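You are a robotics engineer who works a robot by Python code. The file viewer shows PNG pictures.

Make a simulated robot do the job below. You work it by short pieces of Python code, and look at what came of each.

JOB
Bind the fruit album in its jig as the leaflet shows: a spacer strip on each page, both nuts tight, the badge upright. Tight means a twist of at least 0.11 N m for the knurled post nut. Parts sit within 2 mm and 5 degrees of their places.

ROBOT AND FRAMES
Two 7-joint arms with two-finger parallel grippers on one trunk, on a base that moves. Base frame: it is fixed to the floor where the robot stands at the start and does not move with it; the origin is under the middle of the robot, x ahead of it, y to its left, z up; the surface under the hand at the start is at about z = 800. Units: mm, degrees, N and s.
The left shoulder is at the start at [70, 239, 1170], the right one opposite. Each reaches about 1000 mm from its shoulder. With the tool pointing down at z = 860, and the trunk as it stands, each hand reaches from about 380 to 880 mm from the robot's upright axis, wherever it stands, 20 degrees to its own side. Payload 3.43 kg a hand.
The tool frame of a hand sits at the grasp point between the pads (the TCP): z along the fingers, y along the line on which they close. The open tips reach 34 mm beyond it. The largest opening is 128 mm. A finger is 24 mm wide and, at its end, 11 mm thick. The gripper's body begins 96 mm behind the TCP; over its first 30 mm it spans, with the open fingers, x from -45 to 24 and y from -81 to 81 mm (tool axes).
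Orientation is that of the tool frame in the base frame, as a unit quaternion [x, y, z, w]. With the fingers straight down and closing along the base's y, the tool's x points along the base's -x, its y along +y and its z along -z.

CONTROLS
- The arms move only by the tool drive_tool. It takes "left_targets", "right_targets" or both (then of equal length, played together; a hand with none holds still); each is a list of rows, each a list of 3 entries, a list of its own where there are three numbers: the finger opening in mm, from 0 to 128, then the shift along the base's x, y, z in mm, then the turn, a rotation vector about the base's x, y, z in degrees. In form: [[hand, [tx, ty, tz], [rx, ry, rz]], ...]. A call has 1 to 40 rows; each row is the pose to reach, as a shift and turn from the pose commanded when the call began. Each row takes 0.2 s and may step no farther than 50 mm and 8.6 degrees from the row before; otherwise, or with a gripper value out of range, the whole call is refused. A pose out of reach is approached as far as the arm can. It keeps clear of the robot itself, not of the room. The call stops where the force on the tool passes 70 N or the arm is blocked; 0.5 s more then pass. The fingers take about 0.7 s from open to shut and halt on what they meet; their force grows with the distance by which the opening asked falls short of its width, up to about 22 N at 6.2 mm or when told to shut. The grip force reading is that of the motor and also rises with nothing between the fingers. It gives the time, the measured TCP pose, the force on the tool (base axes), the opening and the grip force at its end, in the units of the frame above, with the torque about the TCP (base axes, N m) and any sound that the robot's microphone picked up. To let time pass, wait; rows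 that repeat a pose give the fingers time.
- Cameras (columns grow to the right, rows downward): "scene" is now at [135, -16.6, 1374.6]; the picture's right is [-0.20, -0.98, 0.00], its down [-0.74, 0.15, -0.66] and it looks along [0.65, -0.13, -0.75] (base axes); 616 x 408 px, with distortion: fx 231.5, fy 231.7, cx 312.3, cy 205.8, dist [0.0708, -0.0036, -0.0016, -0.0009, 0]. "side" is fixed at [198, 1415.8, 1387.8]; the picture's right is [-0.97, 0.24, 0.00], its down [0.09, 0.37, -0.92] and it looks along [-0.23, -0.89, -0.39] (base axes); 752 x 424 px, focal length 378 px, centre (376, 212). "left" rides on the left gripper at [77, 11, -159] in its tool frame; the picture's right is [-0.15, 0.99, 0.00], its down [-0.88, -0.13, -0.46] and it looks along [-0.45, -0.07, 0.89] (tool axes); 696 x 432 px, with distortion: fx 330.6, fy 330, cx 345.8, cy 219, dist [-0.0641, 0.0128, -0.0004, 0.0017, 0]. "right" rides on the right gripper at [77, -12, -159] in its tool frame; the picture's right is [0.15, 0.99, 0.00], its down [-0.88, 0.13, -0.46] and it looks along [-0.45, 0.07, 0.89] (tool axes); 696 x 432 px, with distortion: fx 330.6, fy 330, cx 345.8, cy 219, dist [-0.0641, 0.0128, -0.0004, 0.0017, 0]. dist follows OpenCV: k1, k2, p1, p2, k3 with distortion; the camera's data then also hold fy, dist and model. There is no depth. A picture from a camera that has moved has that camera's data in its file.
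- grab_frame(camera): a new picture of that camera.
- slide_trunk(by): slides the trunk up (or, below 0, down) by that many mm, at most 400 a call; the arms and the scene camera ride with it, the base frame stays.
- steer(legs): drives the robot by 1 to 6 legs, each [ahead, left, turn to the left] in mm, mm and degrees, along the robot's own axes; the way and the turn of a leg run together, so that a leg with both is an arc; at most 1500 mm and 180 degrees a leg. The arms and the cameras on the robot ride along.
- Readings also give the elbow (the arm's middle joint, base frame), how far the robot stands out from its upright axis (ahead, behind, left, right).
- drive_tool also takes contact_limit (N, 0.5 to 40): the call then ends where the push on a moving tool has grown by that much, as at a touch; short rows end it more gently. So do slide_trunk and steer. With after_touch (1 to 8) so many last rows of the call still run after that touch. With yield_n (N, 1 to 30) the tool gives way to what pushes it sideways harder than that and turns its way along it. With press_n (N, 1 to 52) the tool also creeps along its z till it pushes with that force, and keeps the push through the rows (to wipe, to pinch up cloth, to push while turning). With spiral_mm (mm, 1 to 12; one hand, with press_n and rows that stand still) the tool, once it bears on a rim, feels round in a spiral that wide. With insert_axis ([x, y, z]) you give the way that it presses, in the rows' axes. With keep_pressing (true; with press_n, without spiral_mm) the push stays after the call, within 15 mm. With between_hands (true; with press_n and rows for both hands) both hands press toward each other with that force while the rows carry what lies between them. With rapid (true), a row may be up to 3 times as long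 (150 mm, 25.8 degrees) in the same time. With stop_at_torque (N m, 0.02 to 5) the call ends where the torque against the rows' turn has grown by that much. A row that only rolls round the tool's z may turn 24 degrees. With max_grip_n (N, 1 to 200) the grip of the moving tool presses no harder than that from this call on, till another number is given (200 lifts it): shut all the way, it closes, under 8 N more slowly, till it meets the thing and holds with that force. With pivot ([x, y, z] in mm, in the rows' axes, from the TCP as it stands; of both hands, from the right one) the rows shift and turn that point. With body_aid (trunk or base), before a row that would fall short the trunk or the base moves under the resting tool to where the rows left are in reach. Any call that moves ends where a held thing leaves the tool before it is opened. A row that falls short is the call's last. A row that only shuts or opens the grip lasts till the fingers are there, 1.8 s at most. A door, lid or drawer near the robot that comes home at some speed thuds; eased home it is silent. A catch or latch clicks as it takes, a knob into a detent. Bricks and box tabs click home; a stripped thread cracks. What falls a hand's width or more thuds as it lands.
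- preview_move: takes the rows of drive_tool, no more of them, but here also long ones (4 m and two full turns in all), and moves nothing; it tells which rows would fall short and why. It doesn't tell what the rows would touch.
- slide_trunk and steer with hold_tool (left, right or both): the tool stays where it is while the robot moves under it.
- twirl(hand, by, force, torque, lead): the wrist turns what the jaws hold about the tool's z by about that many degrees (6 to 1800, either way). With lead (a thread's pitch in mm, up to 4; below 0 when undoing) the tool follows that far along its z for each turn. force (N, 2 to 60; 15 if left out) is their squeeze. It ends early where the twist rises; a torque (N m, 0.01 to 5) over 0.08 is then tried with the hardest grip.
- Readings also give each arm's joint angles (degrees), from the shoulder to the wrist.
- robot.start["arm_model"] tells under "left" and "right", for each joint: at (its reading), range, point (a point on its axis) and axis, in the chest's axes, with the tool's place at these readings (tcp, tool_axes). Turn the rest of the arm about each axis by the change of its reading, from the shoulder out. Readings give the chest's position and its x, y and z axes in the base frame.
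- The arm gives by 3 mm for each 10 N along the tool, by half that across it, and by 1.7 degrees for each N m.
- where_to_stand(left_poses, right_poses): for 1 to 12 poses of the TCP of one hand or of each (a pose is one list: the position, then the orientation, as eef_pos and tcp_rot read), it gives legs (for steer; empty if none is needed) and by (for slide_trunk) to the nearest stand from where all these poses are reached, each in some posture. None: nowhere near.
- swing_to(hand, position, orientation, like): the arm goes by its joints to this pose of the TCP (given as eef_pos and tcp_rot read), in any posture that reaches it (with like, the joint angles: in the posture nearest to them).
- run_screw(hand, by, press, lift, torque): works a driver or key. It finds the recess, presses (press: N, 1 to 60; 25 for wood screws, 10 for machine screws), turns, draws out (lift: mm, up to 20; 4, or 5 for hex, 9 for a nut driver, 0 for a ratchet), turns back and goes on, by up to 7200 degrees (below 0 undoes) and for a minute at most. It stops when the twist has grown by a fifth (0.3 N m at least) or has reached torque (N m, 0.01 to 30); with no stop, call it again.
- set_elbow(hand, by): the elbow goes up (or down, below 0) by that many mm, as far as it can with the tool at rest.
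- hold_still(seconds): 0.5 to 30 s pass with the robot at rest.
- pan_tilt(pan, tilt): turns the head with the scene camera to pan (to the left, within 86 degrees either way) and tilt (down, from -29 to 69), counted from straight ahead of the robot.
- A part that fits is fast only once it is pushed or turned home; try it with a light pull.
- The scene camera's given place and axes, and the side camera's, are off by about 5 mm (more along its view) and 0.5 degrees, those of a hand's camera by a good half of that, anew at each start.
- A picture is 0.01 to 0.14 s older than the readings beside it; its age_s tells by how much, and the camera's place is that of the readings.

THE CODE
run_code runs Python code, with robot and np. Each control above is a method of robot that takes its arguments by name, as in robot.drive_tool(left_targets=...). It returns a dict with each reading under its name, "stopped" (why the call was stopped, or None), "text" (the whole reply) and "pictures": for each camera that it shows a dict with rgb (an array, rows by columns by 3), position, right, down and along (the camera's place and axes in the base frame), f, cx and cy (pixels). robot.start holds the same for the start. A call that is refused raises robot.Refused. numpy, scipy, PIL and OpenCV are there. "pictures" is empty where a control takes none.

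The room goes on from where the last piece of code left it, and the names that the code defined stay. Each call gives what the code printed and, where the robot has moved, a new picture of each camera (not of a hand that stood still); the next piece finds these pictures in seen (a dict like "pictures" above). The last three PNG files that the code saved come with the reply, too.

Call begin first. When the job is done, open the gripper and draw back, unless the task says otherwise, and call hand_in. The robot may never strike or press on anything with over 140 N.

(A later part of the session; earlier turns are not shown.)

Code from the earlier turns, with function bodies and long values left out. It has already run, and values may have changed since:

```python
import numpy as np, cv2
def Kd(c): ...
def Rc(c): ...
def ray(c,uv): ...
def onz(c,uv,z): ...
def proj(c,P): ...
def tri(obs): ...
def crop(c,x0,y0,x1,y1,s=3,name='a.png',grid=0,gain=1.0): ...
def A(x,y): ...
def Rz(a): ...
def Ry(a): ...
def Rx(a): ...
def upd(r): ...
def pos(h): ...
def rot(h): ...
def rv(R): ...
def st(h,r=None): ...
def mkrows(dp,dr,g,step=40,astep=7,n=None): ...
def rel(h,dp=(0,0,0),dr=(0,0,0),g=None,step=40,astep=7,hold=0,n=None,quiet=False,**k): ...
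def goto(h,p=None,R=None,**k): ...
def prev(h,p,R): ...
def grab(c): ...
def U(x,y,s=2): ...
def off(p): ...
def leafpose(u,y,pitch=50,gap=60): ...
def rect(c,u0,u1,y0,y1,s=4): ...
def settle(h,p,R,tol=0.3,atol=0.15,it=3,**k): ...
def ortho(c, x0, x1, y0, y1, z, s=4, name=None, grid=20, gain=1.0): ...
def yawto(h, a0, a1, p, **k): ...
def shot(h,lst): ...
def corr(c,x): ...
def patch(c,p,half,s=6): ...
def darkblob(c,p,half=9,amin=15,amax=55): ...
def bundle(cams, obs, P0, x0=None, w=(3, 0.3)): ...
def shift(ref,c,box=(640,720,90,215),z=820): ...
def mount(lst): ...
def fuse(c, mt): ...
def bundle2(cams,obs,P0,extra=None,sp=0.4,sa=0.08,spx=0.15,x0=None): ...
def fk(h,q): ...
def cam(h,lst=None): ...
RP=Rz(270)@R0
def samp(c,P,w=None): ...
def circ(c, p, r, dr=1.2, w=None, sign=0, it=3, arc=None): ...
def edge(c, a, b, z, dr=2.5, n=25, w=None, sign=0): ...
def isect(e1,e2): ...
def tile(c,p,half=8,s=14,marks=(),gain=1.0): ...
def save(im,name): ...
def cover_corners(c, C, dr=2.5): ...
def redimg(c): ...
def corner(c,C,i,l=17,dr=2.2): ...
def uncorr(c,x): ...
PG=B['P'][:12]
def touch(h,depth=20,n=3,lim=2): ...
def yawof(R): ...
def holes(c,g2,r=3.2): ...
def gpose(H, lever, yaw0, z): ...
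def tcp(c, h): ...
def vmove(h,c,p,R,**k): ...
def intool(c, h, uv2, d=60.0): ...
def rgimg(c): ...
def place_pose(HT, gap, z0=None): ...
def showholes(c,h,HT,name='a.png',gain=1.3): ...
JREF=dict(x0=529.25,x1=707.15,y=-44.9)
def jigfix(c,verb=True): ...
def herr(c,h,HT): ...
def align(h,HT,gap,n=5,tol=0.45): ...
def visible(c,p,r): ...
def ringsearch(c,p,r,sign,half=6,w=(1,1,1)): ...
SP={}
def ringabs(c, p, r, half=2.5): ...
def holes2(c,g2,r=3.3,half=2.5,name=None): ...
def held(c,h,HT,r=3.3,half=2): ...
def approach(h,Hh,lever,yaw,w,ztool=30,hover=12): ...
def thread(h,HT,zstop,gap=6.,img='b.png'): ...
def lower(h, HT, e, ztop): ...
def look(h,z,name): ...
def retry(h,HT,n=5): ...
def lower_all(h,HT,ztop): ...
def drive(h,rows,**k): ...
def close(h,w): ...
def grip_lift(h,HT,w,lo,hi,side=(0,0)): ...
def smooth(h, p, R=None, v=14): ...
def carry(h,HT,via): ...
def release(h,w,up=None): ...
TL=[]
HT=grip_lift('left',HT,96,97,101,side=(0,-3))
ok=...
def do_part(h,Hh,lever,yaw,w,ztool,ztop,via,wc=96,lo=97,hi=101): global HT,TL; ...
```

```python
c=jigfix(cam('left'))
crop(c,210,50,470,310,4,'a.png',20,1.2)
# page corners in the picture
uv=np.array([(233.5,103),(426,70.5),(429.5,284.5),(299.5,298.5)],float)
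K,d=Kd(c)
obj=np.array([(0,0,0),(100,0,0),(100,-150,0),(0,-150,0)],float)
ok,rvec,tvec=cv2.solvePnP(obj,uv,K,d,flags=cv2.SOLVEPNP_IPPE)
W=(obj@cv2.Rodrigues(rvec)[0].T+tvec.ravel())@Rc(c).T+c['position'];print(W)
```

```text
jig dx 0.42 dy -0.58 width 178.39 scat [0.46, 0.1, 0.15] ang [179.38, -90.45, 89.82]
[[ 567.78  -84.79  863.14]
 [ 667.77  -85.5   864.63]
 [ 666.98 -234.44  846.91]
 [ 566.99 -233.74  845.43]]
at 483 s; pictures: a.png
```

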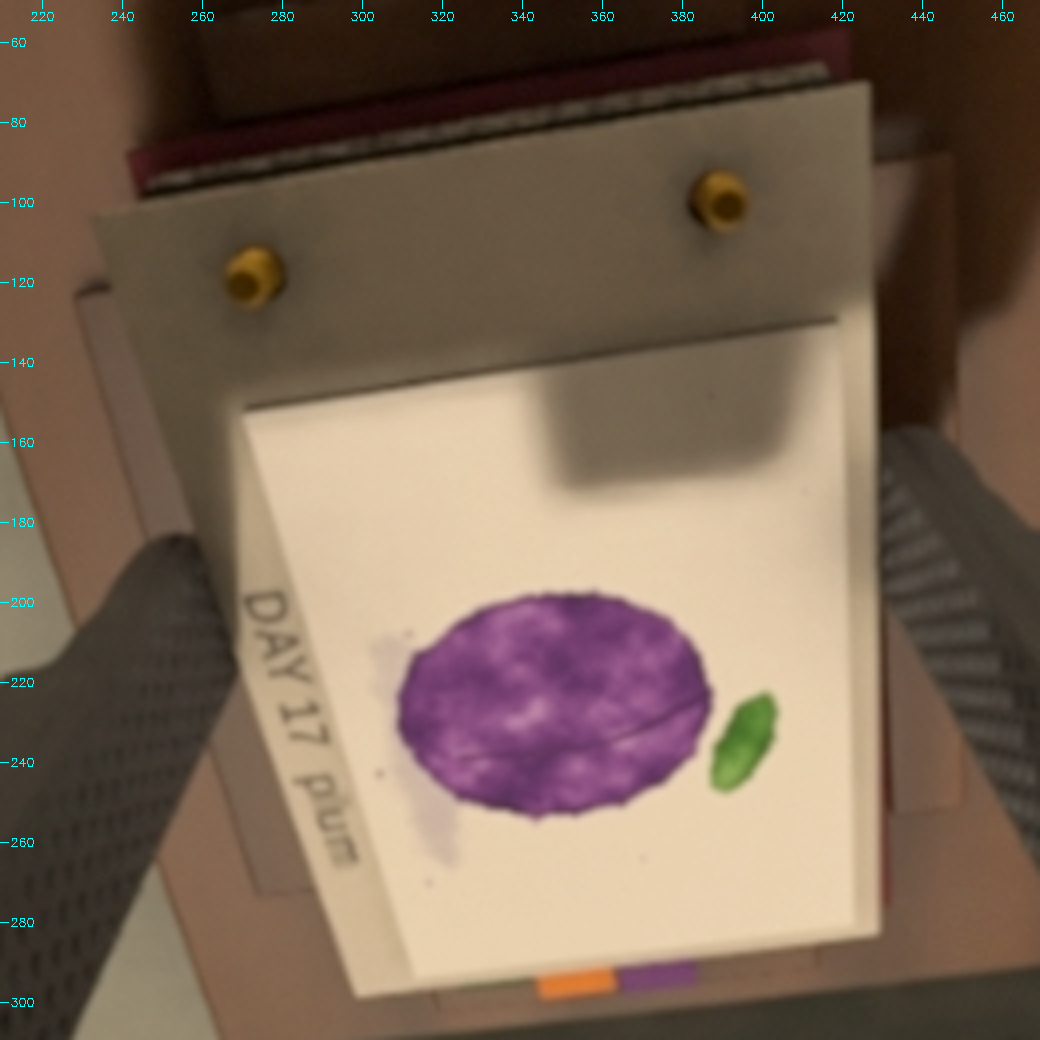

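```python
def pagepose(c,uv,L=150,Wd=100):
    K,d=Kd(c);obj=np.array([(0,0,0),(Wd,0,0),(Wd,-L,0),(0,-L,0)],float)
    ok,rvec,tvec=cv2.solvePnP(obj,np.array(uv,float),K,d,flags=cv2.SOLVEPNP_IPPE)
    return (obj@cv2.Rodrigues(rvec)[0].T+tvec.ravel())@Rc(c).T+c['position']
piv=np.array([617,-234,846.5])
a=-5.5;p0=pos('left');rows=[]
for t in np.linspace(0,1,15)[1:]:
    d=Rx(a*t)@(p0-piv)+piv-p0+np.array([.3,-.5,0])*t
    rows.append([96.,list(d),[a*t,0,0]])
r=drive('left',rows,contact_limit=4);st('left')
c=jigfix(cam('left'));crop(c,210,50,470,310,4,'a.png',20,1.2);print(pagepose(c,uv))
```

```text
left t=486.3 p [ 617.2 -144.4  878.9] rv [ -4.33  -4.59 -90.49] F [-0.6 -0.8 -0.3] T [ 0.02 -0.02  0.  ] w 99.5 gf 10.9 stop: None
  jig dx -0.22 dy -0.54 width 176.98 scat [0.93, 0.06, 0.1] ang [179.79, -90.35, 90.03]
[[ 567.55  -85.59  848.8 ]
 [ 667.54  -85.99  850.2 ]
 [ 666.98 -235.96  847.3 ]
 [ 566.99 -235.56  845.9 ]]
at 486 s; pictures: scene, left, side, a.png
```

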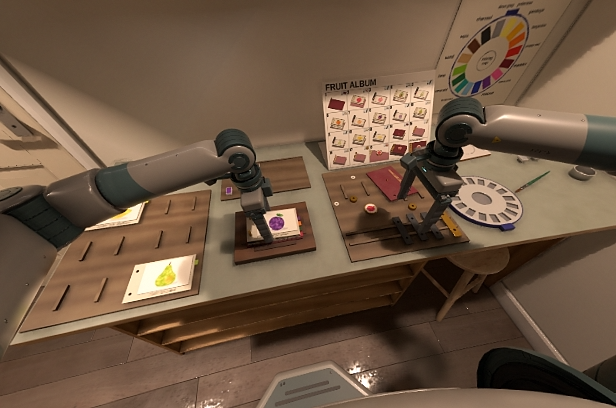

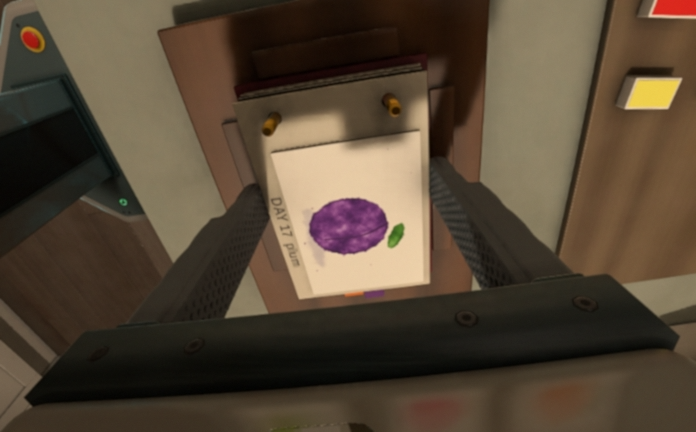

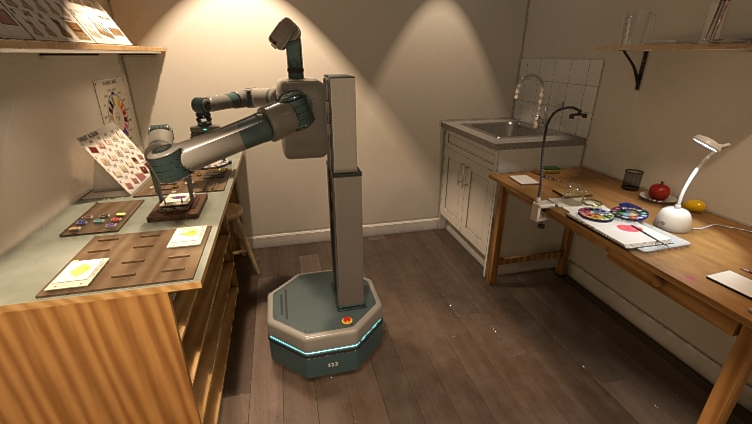

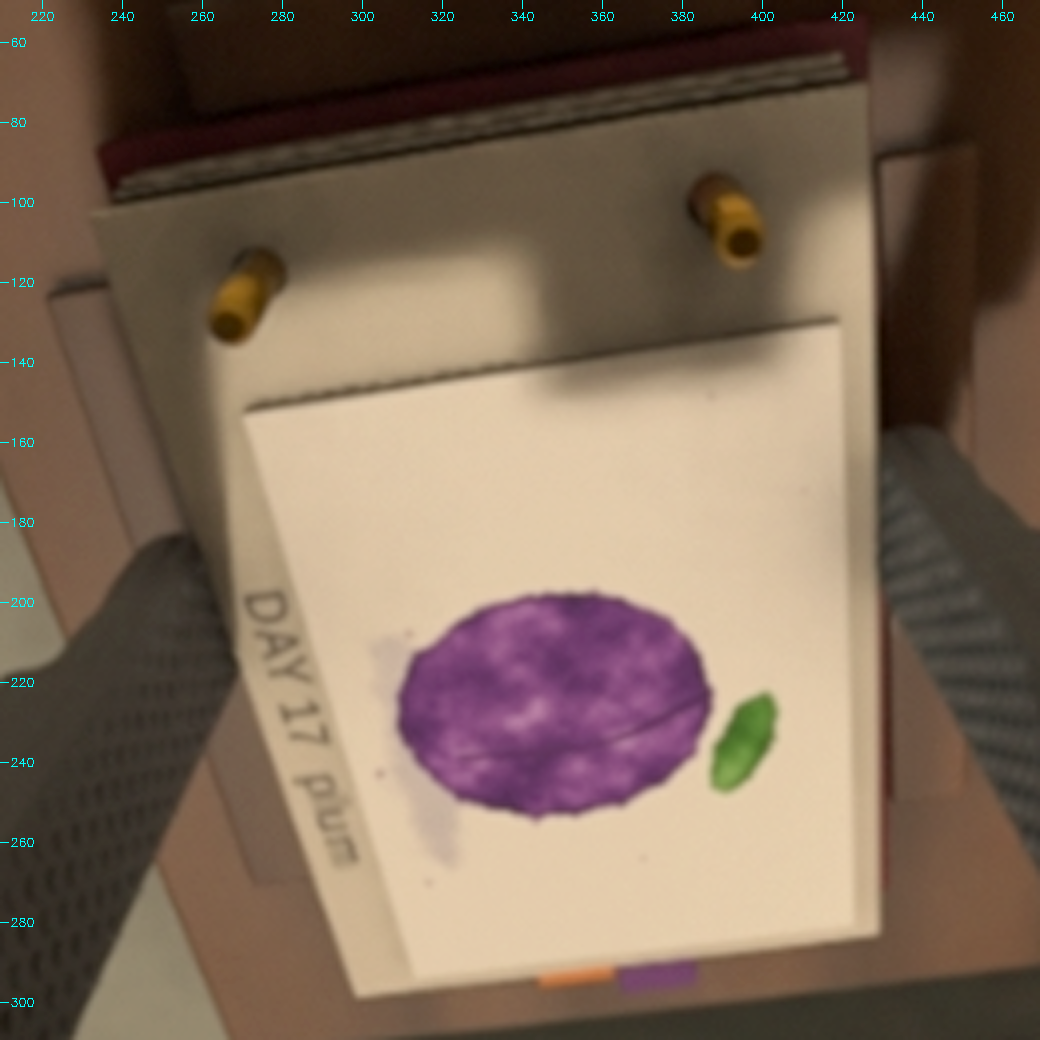

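```python
rel('left',(0,.3,-3),step=1,contact_limit=3,hold=1)
release('left',110);goto('left',(617,-145,935),RP,hold=2);look('left',845,'a.png')
goto('left',(540,140,930),RP,quiet=True)
z=do_part('right',np.array(SP[3]),0,-90,112,28.8,849,[(590,-320)])
```

```text
left t=487.6 p [ 617.8 -144.3  876.5] rv [ -4.33  -4.59 -90.49] F [-0.2  0.3  2.8] T [-0.18 -0.03 -0.02] w 99.1 gf 11.0 stop: None
left t=490.8 p [ 615.5 -142.8  935.3] rv [ -4.08  -4.46 -90.49] F [ 0.2 -0.2  0.1] T [ 0.01  0.01 -0.02] w 110.5 gf 0.0 stop: None
left t=491.6 p [ 618.3 -144.1  937.1] rv [  0.25  -0.25 -90.  ] F [-0.5  0.3  0.2] T [-0.02 -0.01  0.  ] w 110.5 gf 0.1 stop: None
  jig dx -0.62 dy 0.41 width 177.92 scat [0.16, 0.08, 0.17] ang [179.88, -90.58, 89.4]
off [ 0.71 -0.66 10.35] len 59.885030390295924
off [0.29 1.01 7.24] len 60.108241081686884
right t=498.8 p [ 537.4 -543.7  848.3] rv [ -0.    -0.   -90.32] F [ 0.  -0.6  0.1] T [0.01 0.02 0.  ] w 111.8 gf 0.0 stop: None
in tool [ -0.23  29.4   30.44  -0.4  -30.6   30.44]
in tool [ -0.19  30.26  27.32  -0.3  -29.74  27.32]
in tool [ -0.08  29.54  28.34  -0.28 -30.46  28.34]
right t=501.8 p [ 536.8 -545.   846. ] rv [ -0.13   0.25 -90.32] F [ 0.2 -0.5 -0.1] T [ 0.04 -0.01  0.01] w 99.6 gf 12.7 stop: None
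held [  0.52  29.71  28.52   0.4  -30.29  28.52]
lifted [  1.2   29.67  28.2    0.44 -30.32  28.2 ] 99.9
  jig dx -1.74 dy 0.43 width 177.78 scat [0.12, 0.06, 0.13] ang [179.63, -90.32, 89.84]
over [  0.19  29.68  30.4    0.27 -30.32  30.4 ]
  jig dx -1.02 dy 0.10 width 177.51 scat [0.11, 0.08, 0.1] ang [179.56, -90.59, 89.74]
err [0.3  1.92 6.59 0.32 1.86 6.58]
  jig dx -1.46 dy 0.13 width 178.00 scat [0.16, 0.08, 0.08] ang [179.62, -90.61, 89.54]
err [-0.53 -0.13  7.   -0.51 -0.22  7.08]
  jig dx -1.48 dy -0.24 width 177.73 scat [0.2, 0.06, 0.13] ang [179.53, -90.56, 89.73]
err [ 0.32 -0.34  5.58  0.34 -0.45  5.62]
  jig dx -1.49 dy -0.25 width 177.78 scat [0.18, 0.08, 0.1] ang [179.49, -90.51, 89.72]
err [ 0.19 -0.28  5.63  0.21 -0.38  5.67]
right t=520.3 p [618.2 -94.4 908.4] rv [ -0.25  -0.25 -90.32] F [ 0.1 -0.3 -0.1] T [0.   0.03 0.  ] w 99.6 gf 13.5 stop: stopped in row 5 (right hand): the force on the tool changed by as much as was asked; the commanded pose now lies on the row's line, as far along as the tool got
  jig dx -0.71 dy -0.24 width 178.04 scat [0.14, 0.07, 0.07] ang [179.74, -90.45, 89.85]
after [0.23 1.03 2.59 0.25 1.05 2.59]
retry [0.1  1.11 2.58 0.12 1.13 2.58]
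  now [ 0.55 -0.17  1.32  0.56 -0.26  1.28]
right t=523.3 p [616.7 -96.6 900.8] rv [ -0.25  -0.25 -90.4 ] F [0.7 0.7 1.2] T [-0.03 -0.04 -0.01] w 99.6 gf 13.4 stop: None
after [-1.21 -1.32 -4.84 -1.19 -1.39 -4.85]
right t=527.3 p [616.2 -96.1 879.1] rv [ -0.13  -0.38 -90.4 ] F [-0.4 -0.7  1.1] T [-0.02 -0.06  0.  ] w 99.6 gf 13.0 stop: stopped in row 13 (right hand): the force on the tool changed by as much as was asked; the commanded pose now lies on the row's line, as far along as the tool got
  jig dx -1.55 dy 0.14 width 177.69 scat [0.09, 0.04, 0.07] ang [179.79, -90.3, 89.88]
down [ -0.49   0.   -26.31  -0.48   0.01 -26.19] top at 850.2346192052562 want 849
at 527 s; pictures: scene, right, left, side, a.png, b.png
```

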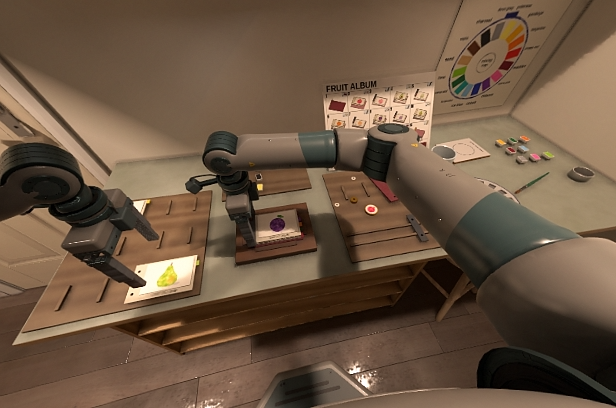

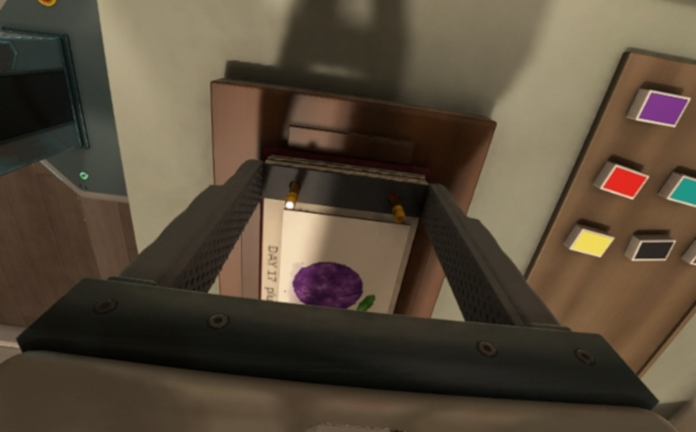

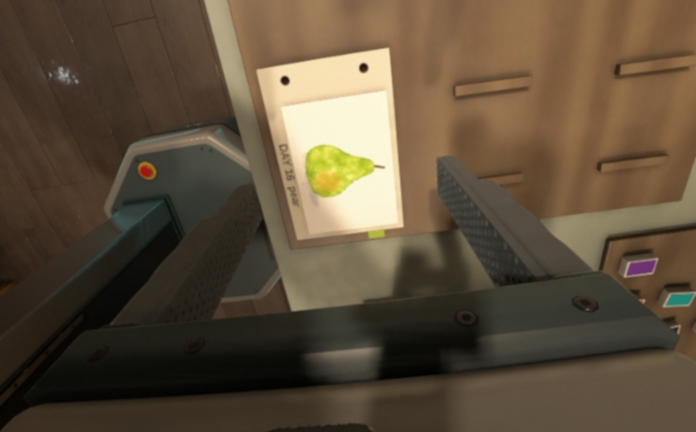

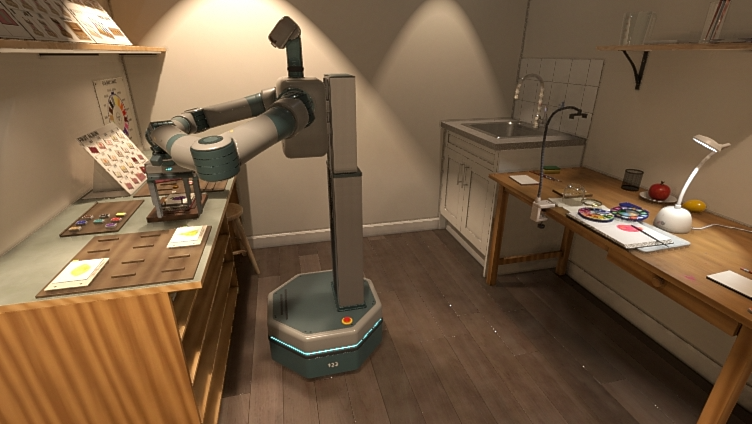

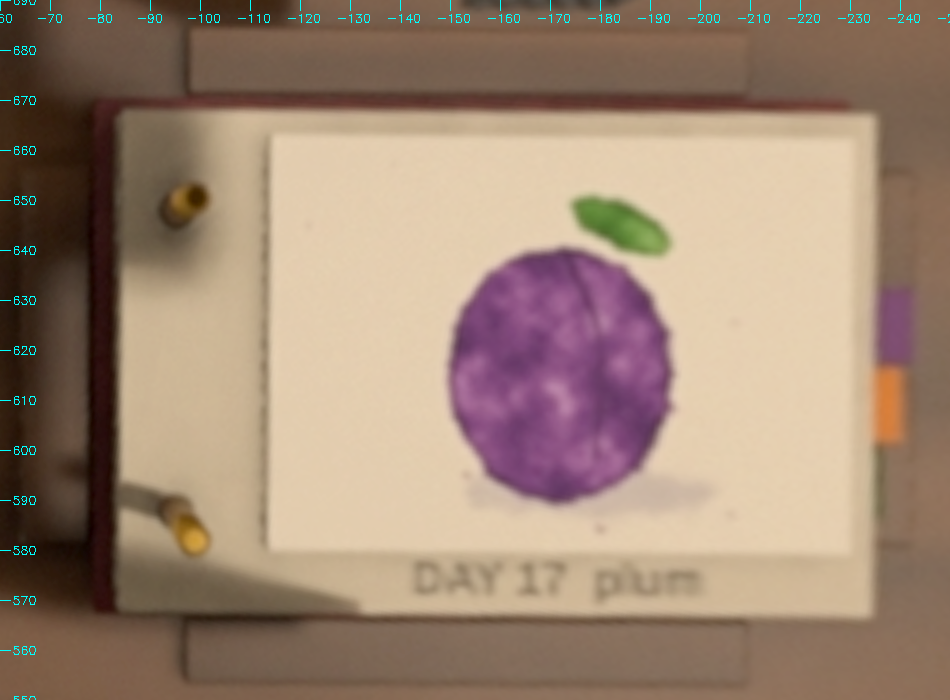

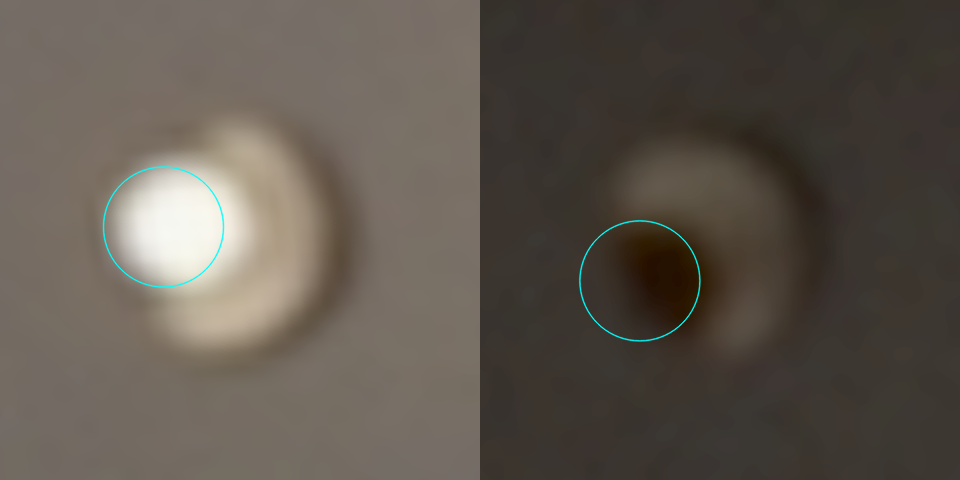

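```python
def jigfix(c,verb=True):
    g=rgimg(c)
    xs=np.arange(536,700,2.);v=proj(c,np.c_[xs,np.full(len(xs),-41.),np.full(len(xs),826.)])[:,1]
    xs=xs[v>2]; ey=None
    if len(xs)>10:
        ey=edge(g,(xs[-1],-45),(xs[0],-45),826,3.5,40,w=(1,0,0),sign=1)
    e=[edge(g,a,b,826,3.5,40,w=(1,0,0),sign=1) for a,b in [((529.2,-55),(529.2,-125)),((707.1,-125),(707.1,-55))]]
    dx=(e[0][0][0]+e[1][0][0]-JREF['x0']-JREF['x1'])/2
    dy=0 if ey is None else ey[0][1]-JREF['y']-(618-ey[0][0])*0.006
    if verb: print('  jig dx %.2f dy %.2f n %d scat'%(dx,dy,len(xs)),[round(k[2],2) for k in e+([ey] if ey else [])])
    d=dict(c)
    if ey is None or ey[2]>.6 or abs(dy)>2.5: dy=0
    if max(e[0][2],e[1][2])>.5 or abs(dx)>2.8: dx=0
    d['position']=c['position']-[dx,dy,0]; return d
release('right',110);look('right',847.5,'a.png')
goto('right',(540,-592,930),RP,quiet=True)
TL=[]
HT=approach('left',PG[10:12],64,270,110,ztool=27.8)
HT=grip_lift('left',HT,95,97,101)
carry('left',HT,[(630,70)])
c=cam('left');print(held(c,'left',HT))
```

```text
right t=530.2 p [617.3 -94.9 933.8] rv [ -0.25  -0.38 -90.4 ] F [1.1 0.1 0.4] T [-0.01 -0.01  0.02] w 109.8 gf 0.1 stop: None
  jig dx -1.38 dy 0.02 n 82 scat [0.07, 0.12, 0.19]
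off [-1.18  3.24  9.28] len 59.85981519806264
off [0.08 0.06 9.6 ] len 60.00564894651794
left t=538.2 p [529.8 133.3 845.4] rv [ -0.     0.25 -90.08] F [-0.7 -0.1  0. ] T [-0.02 -0.02  0.01] w 110.5 gf 0.0 stop: None
in tool [ 66.04 -29.1   28.55  65.81  30.9   28.55]
in tool [ 63.45 -29.51  27.22  63.19  30.49  27.22]
left t=540.6 p [530.5 137.6 845.3] rv [ -0.     0.51 -90.49] F [0.4 0.4 1.5] T [-0.02 -0.05  0.01] w 99.2 gf 14.2 stop: None
held [ 63.05 -30.13  27.47  63.32  29.87  27.47]
lifted [ 63.2  -30.14  27.35  63.49  29.86  27.35] 99.2
  jig dx -0.02 dy 0.00 n 7 scat [0.1, 0.09]
over [ 63.09 -30.05  27.87  63.29  29.95  27.87]
[[ 63.02 -30.08  28.18]
 [ 63.28  29.92  28.18]]
at 553 s; pictures: scene, right, left, side, a.png
```

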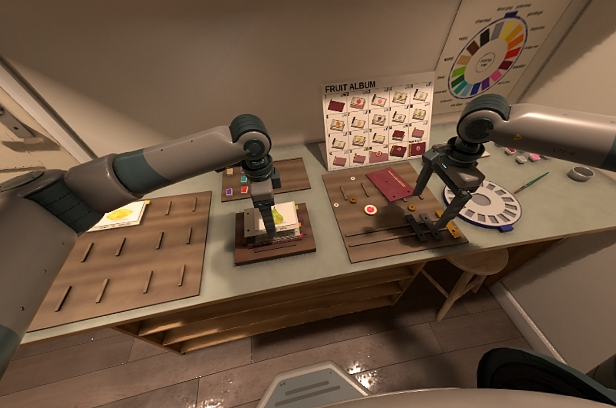

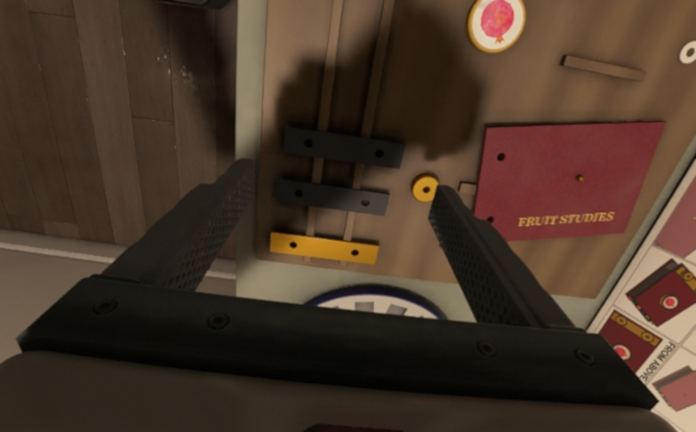

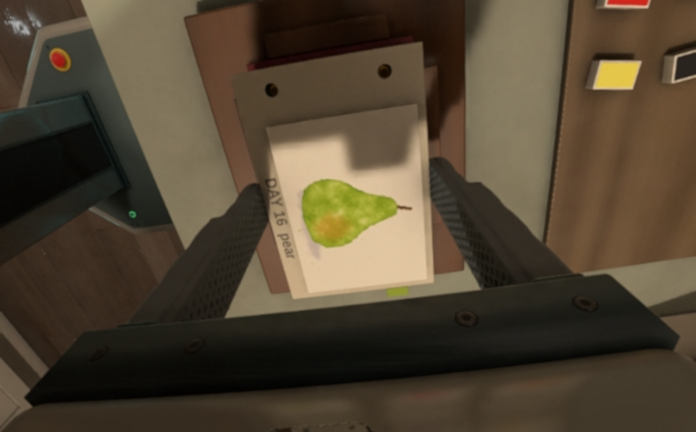

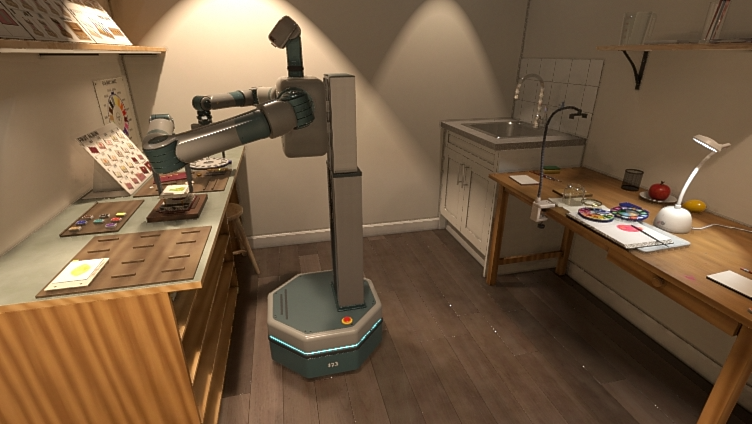

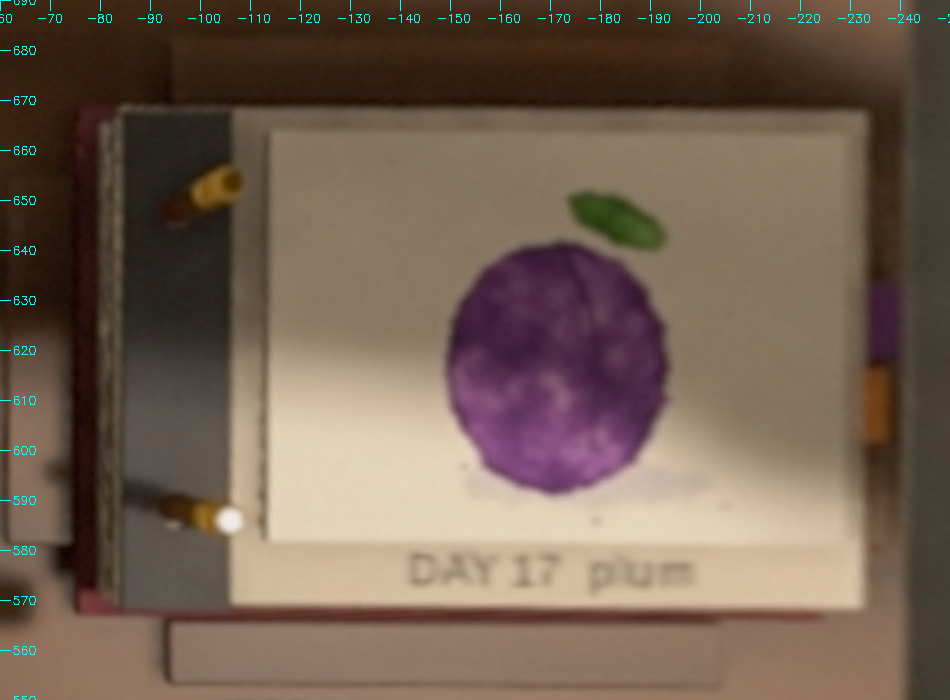

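```python
def finish(h,HT,ztop):
    ok,e=thread(h,HT,0)
    if not ok: ok,e=retry(h,HT)
    assert ok
    return lower_all(h,HT,ztop)
z=finish('left',HT,851)
```

```text
jig dx -0.29 dy 0.00 n 10 scat [0.08, 0.09]
err [-0.29  0.55  6.81 -0.27  0.53  7.02]
  jig dx -0.62 dy 0.00 n 10 scat [0.08, 0.11]
err [-0.26  0.74  7.19 -0.24  0.78  7.42]
  jig dx 0.19 dy 0.00 n 6 scat [0.08, 0.07]
err [-0.29 -0.83  5.4  -0.27 -0.83  5.61]
  jig dx 0.15 dy 0.00 n 6 scat [0.08, 0.04]
err [-0.35 -0.79  5.3  -0.33 -0.8   5.51]
  jig dx -0.20 dy 0.00 n 9 scat [0.05, 0.13]
err [0.12 0.35 4.76 0.14 0.38 4.95]
left t=557.8 p [ 616.6 -157.2  905.7] rv [ -0.13  -0.38 -90.49] F [ 0.2 -0.8 -0.3] T [ 0.01 -0.02 -0.01] w 99.2 gf 14.3 stop: stopped in row 5 (left hand): the force on the tool changed by as much as was asked; the commanded pose now lies on the row's line, as far along as the tool got
  jig dx -0.51 dy 0.01 n 11 scat [0.06, 0.04, 0.2]
after [-0.1   1.84  0.94 -0.08  1.84  1.11]
retry [-0.13  1.74  0.94 -0.11  1.73  1.11]
  now [-0.08  1.47  0.57 -0.06  1.49  0.77]
left t=560.9 p [ 617.8 -160.2  898.9] rv [ -0.    -0.25 -90.49] F [ 0.1  0.4 -0.6] T [0.02 0.   0.  ] w 99.2 gf 14.3 stop: None
after [-0.02 -1.72 -5.17  0.   -1.74 -5.04]
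left t=563.2 p [ 616.6 -158.5  894.8] rv [ -0.    -0.25 -90.49] F [-0.8 -0.5 -0.8] T [ 0.02 -0.02  0.01] w 99.2 gf 14.8 stop: stopped in row 5 (left hand): the force on the tool changed by as much as was asked; the commanded pose now lies on the row's line, as far along as the tool got
  jig dx -0.78 dy 0.00 n 5 scat [0.06, 0.12]
down [  0.14   0.49 -10.13   0.16   0.52 -10.  ] top at 866.4194868875496 want 851
left t=565.9 p [ 618.3 -157.5  878.9] rv [ -0.    -0.   -90.57] F [0.6 0.9 2.4] T [ 0.05  0.02 -0.04] w 99.2 gf 14.5 stop: None
  jig dx 0.40 dy 0.00 n 3 scat [0.06, 0.12]
down [  0.11   1.19 -24.35   0.13   1.16 -24.36] top at 852.1271499223496 want 851
at 566 s; pictures: scene, left, side, b.png
```

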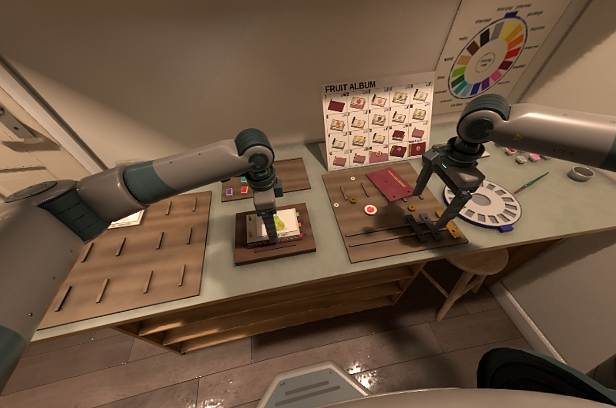

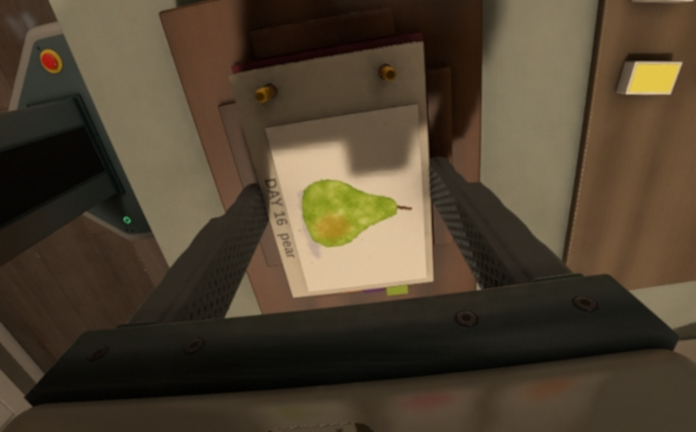

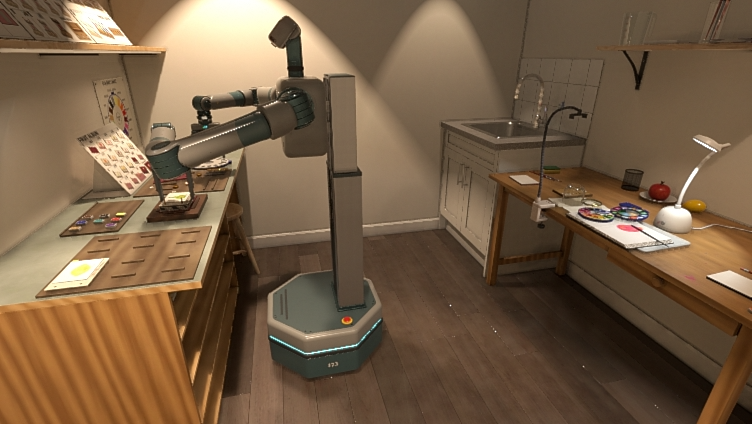

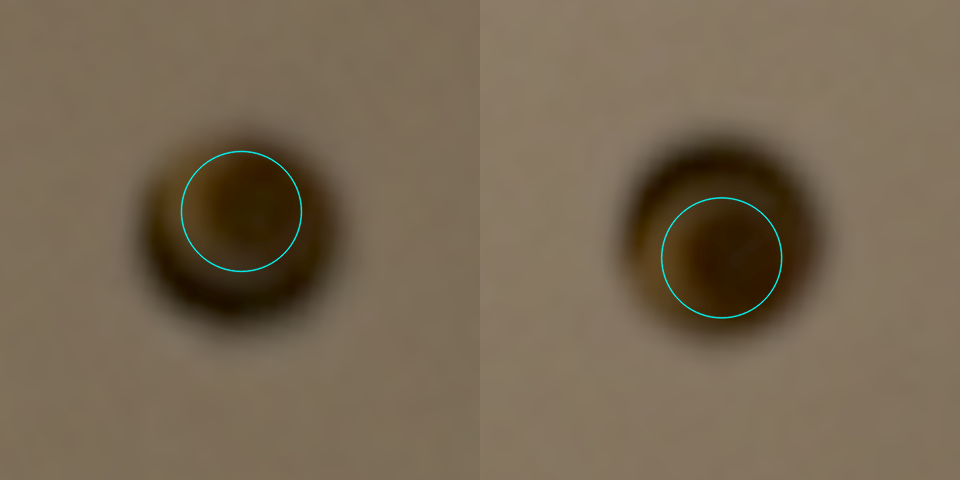

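```python
release('left',110);look('left',850,'a.png')
goto('left',(740,300,930),RP,quiet=True)
z=do_part('right',np.array(SP[4]),0,-90,112,28.8,854,[(590,-320)])
```

```text
left t=569.6 p [ 618.6 -159.   932.7] rv [ -0.     0.13 -90.57] F [ 0.1 -0.3  0.2] T [ 0.   -0.01  0.  ] w 109.9 gf 0.1 stop: None
  jig dx -0.59 dy -0.21 n 19 scat [0.09, 0.15, 0.24]
off [-1.48  0.08  8.32] len 59.918523974892004
off [ 0.48 -1.02  8.02] len 59.894653402639044
right t=577.8 p [ 541.9 -591.4  845.1] rv [  0.25  -0.25 -90.73] F [ 0.5 -0.4 -0.2] T [0.01 0.   0.01] w 111.7 gf 0.0 stop: None
in tool [ -0.82  28.56  28.43  -1.43 -31.43  28.43]
in tool [ -0.26  29.89  28.58  -0.93 -30.1   28.58]
right t=580.0 p [ 539.8 -592.   846.5] rv [  0.13  -0.13 -90.81] F [ 0.   0.4 -0.1] T [-0.04  0.   -0.03] w 99.9 gf 12.8 stop: None
held [ -0.38  29.8   28.78  -0.99 -30.2   28.78]
lifted [  0.06  29.77  28.96  -0.97 -30.22  28.96] 99.9
  jig dx -1.55 dy -0.31 n 82 scat [0.07, 0.1, 0.13]
over [ -0.41  29.71  30.11  -0.9  -30.28  30.11]
  jig dx -1.07 dy -0.56 n 82 scat [0.08, 0.07, 0.1]
err [-0.95  0.08  7.04 -0.93  0.24  7.05]
  jig dx -1.38 dy 0.53 n 82 scat [0.05, 0.08, 0.15]
err [-0.04 -0.19  6.51 -0.02 -0.04  6.55]
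right t=598.8 p [618.2 -96.1 898.5] rv [ -0.25  -0.25 -90.65] F [-0.2  0.  -0.5] T [-0.01  0.    0.05] w 99.9 gf 12.4 stop: None
  jig dx -1.04 dy -1.07 n 82 scat [0.05, 0.06, 0.14]
after [ 0.91 -0.38 -7.64  0.93 -0.27 -7.61]
right t=600.8 p [615.6 -94.  896.3] rv [ -0.13  -0.51 -90.81] F [ 1.4 -1.5  1.3] T [-0.05 -0.04  0.02] w 99.9 gf 13.2 stop: stopped in row 4 (right hand): the force on the tool changed by as much as was asked; the commanded pose now lies on the row's line, as far along as the tool got
  jig dx -1.53 dy -0.24 n 82 scat [0.07, 0.09, 0.13]
down [-0.64  1.1  -8.84 -0.62  1.18 -8.5 ] top at 867.8127188447312 want 854
right t=603.0 p [617.5 -95.9 894.7] rv [ -0.13  -0.38 -90.65] F [ 0.2 -0.8 -0.2] T [ 0.02 -0.02 -0.01] w 99.9 gf 13.1 stop: stopped in row 3 (right hand): the force on the tool changed by as much as was asked; the commanded pose now lies on the row's line, as far along as the tool got
  jig dx -1.71 dy -0.64 n 82 scat [0.09, 0.07, 0.17]
down [ -0.1   -0.56 -10.08  -0.08  -0.41  -9.9 ] top at 866.4939299855002 want 854
right t=604.8 p [617.7 -94.4 883.7] rv [  0.25  -0.   -90.57] F [ 0.1 -0.8  3. ] T [-0.04  0.13  0.03] w 99.9 gf 12.6 stop: None
  jig dx -1.63 dy 0.18 n 82 scat [0.07, 0.08, 0.1]
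down [  0.7   -0.2  -21.76   0.72   0.01 -21.66] top at 854.7736499458524 want 854
at 605 s; pictures: scene, right, left, side, a.png, b.png
```

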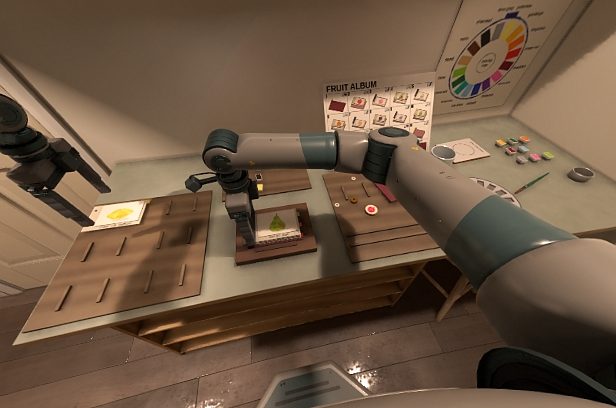

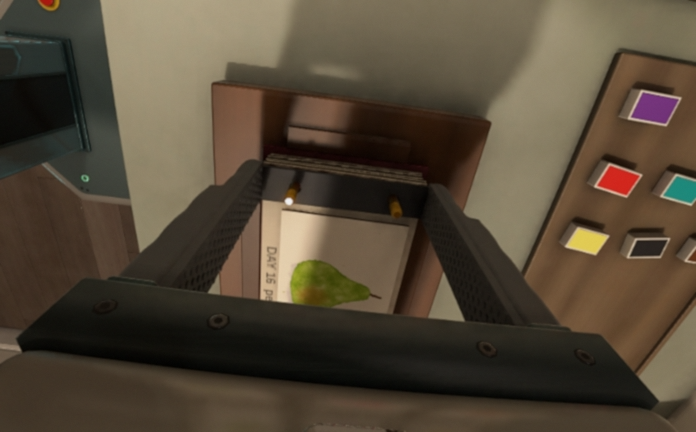

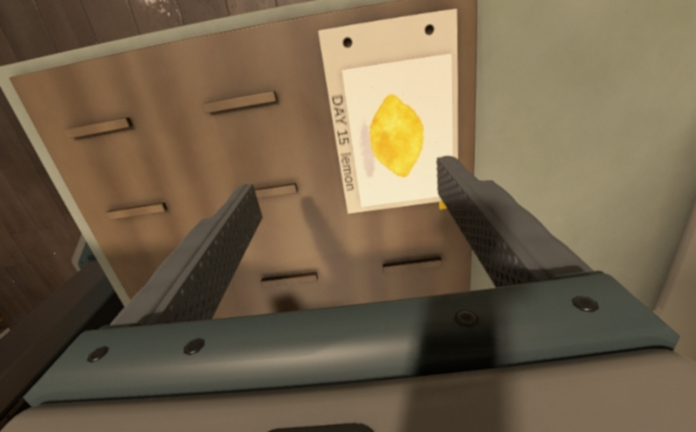

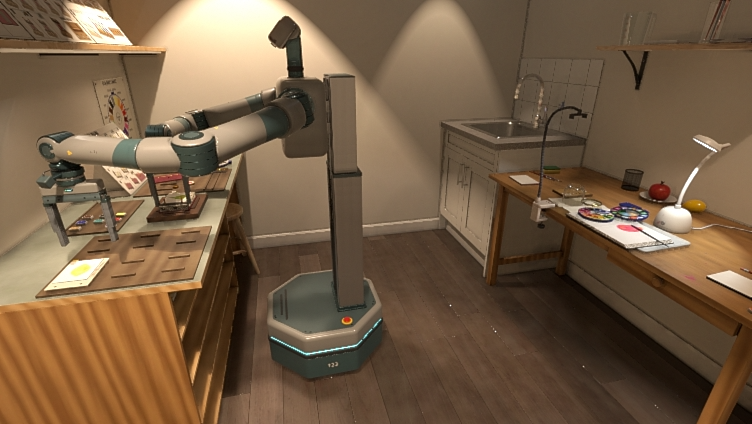

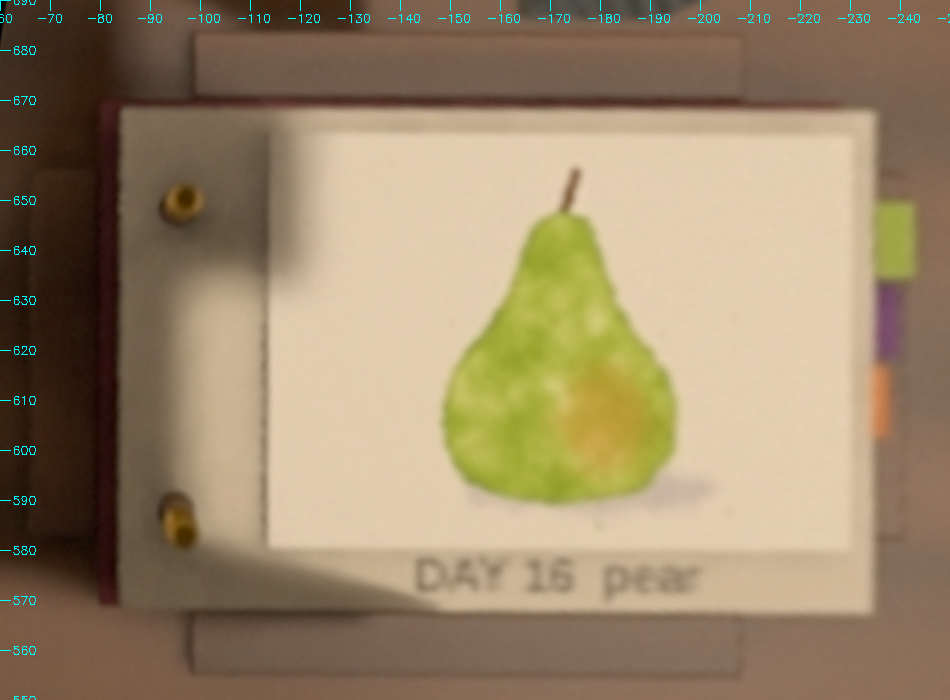

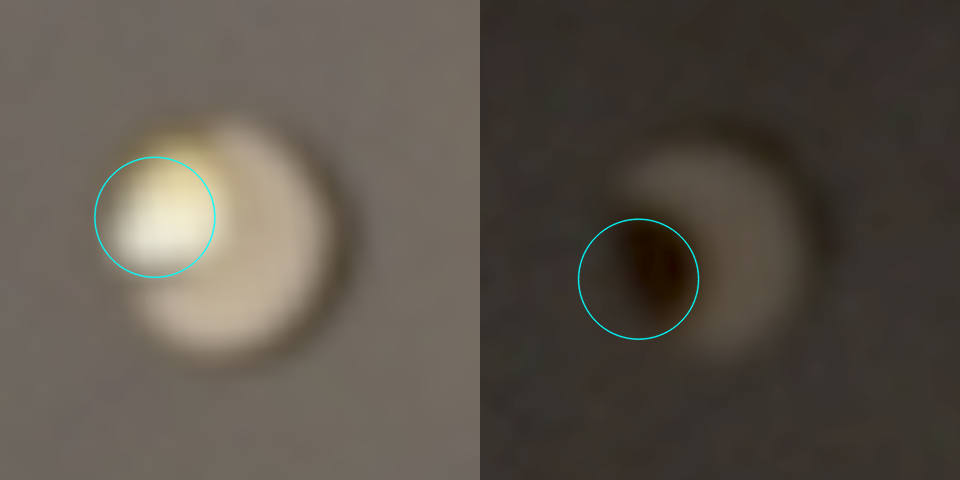

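```python
release('right',110);look('right',852,'a.png')
goto('right',(537,-638,930),RP,quiet=True)
TL=[]
HT=approach('left',PG[4:6],62,270,110,ztool=27.8)
assert abs(HT[:,2].mean()-27.8)<1.3 and abs(HT[:,1].mean())<1.5
HT=grip_lift('left',HT,95,97,101)
carry('left',HT,[(630,70)])
c=cam('left');print(held(c,'left',HT))
```

```text
right t=607.4 p [619.2 -96.1 936.2] rv [  0.38  -0.51 -90.49] F [-0.2  0.5 -0.1] T [0.03 0.02 0.02] w 109.6 gf 0.1 stop: None
  jig dx 0.02 dy -0.56 n 82 scat [0.04, 0.09, 0.19]
off [1.58 1.21 7.93] len 59.92915838523294
off [-0.13 -0.16  9.64] len 59.85345832244946
left t=616.5 p [780.8 318.9 845.5] rv [  0.25   0.38 -90.16] F [-0.3  0.2  0.6] T [-0.01  0.01  0.02] w 109.9 gf 0.0 stop: None
in tool [ 62.22 -29.13  28.4   62.01  30.87  28.4 ]
in tool [ 62.46 -29.46  28.46  62.3   30.54  28.46]
left t=618.7 p [782.9 319.9 845.1] rv [  0.25   0.38 -90.16] F [-0.2 -0.2  0.3] T [-0.07 -0.02 -0.01] w 99.3 gf 14.9 stop: None
held [ 62.19 -29.72  28.29  62.05  30.28  28.29]
lifted [ 62.34 -29.76  28.25  62.24  30.24  28.25] 99.3
  jig dx -0.51 dy -0.49 n 15 scat [0.07, 0.1, 0.37]
over [ 62.15 -29.63  28.72  61.96  30.37  28.72]
[[ 62.12 -29.67  28.67]
 [ 61.97  30.33  28.67]]
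at 635 s; pictures: scene, right, left, side, a.png
```

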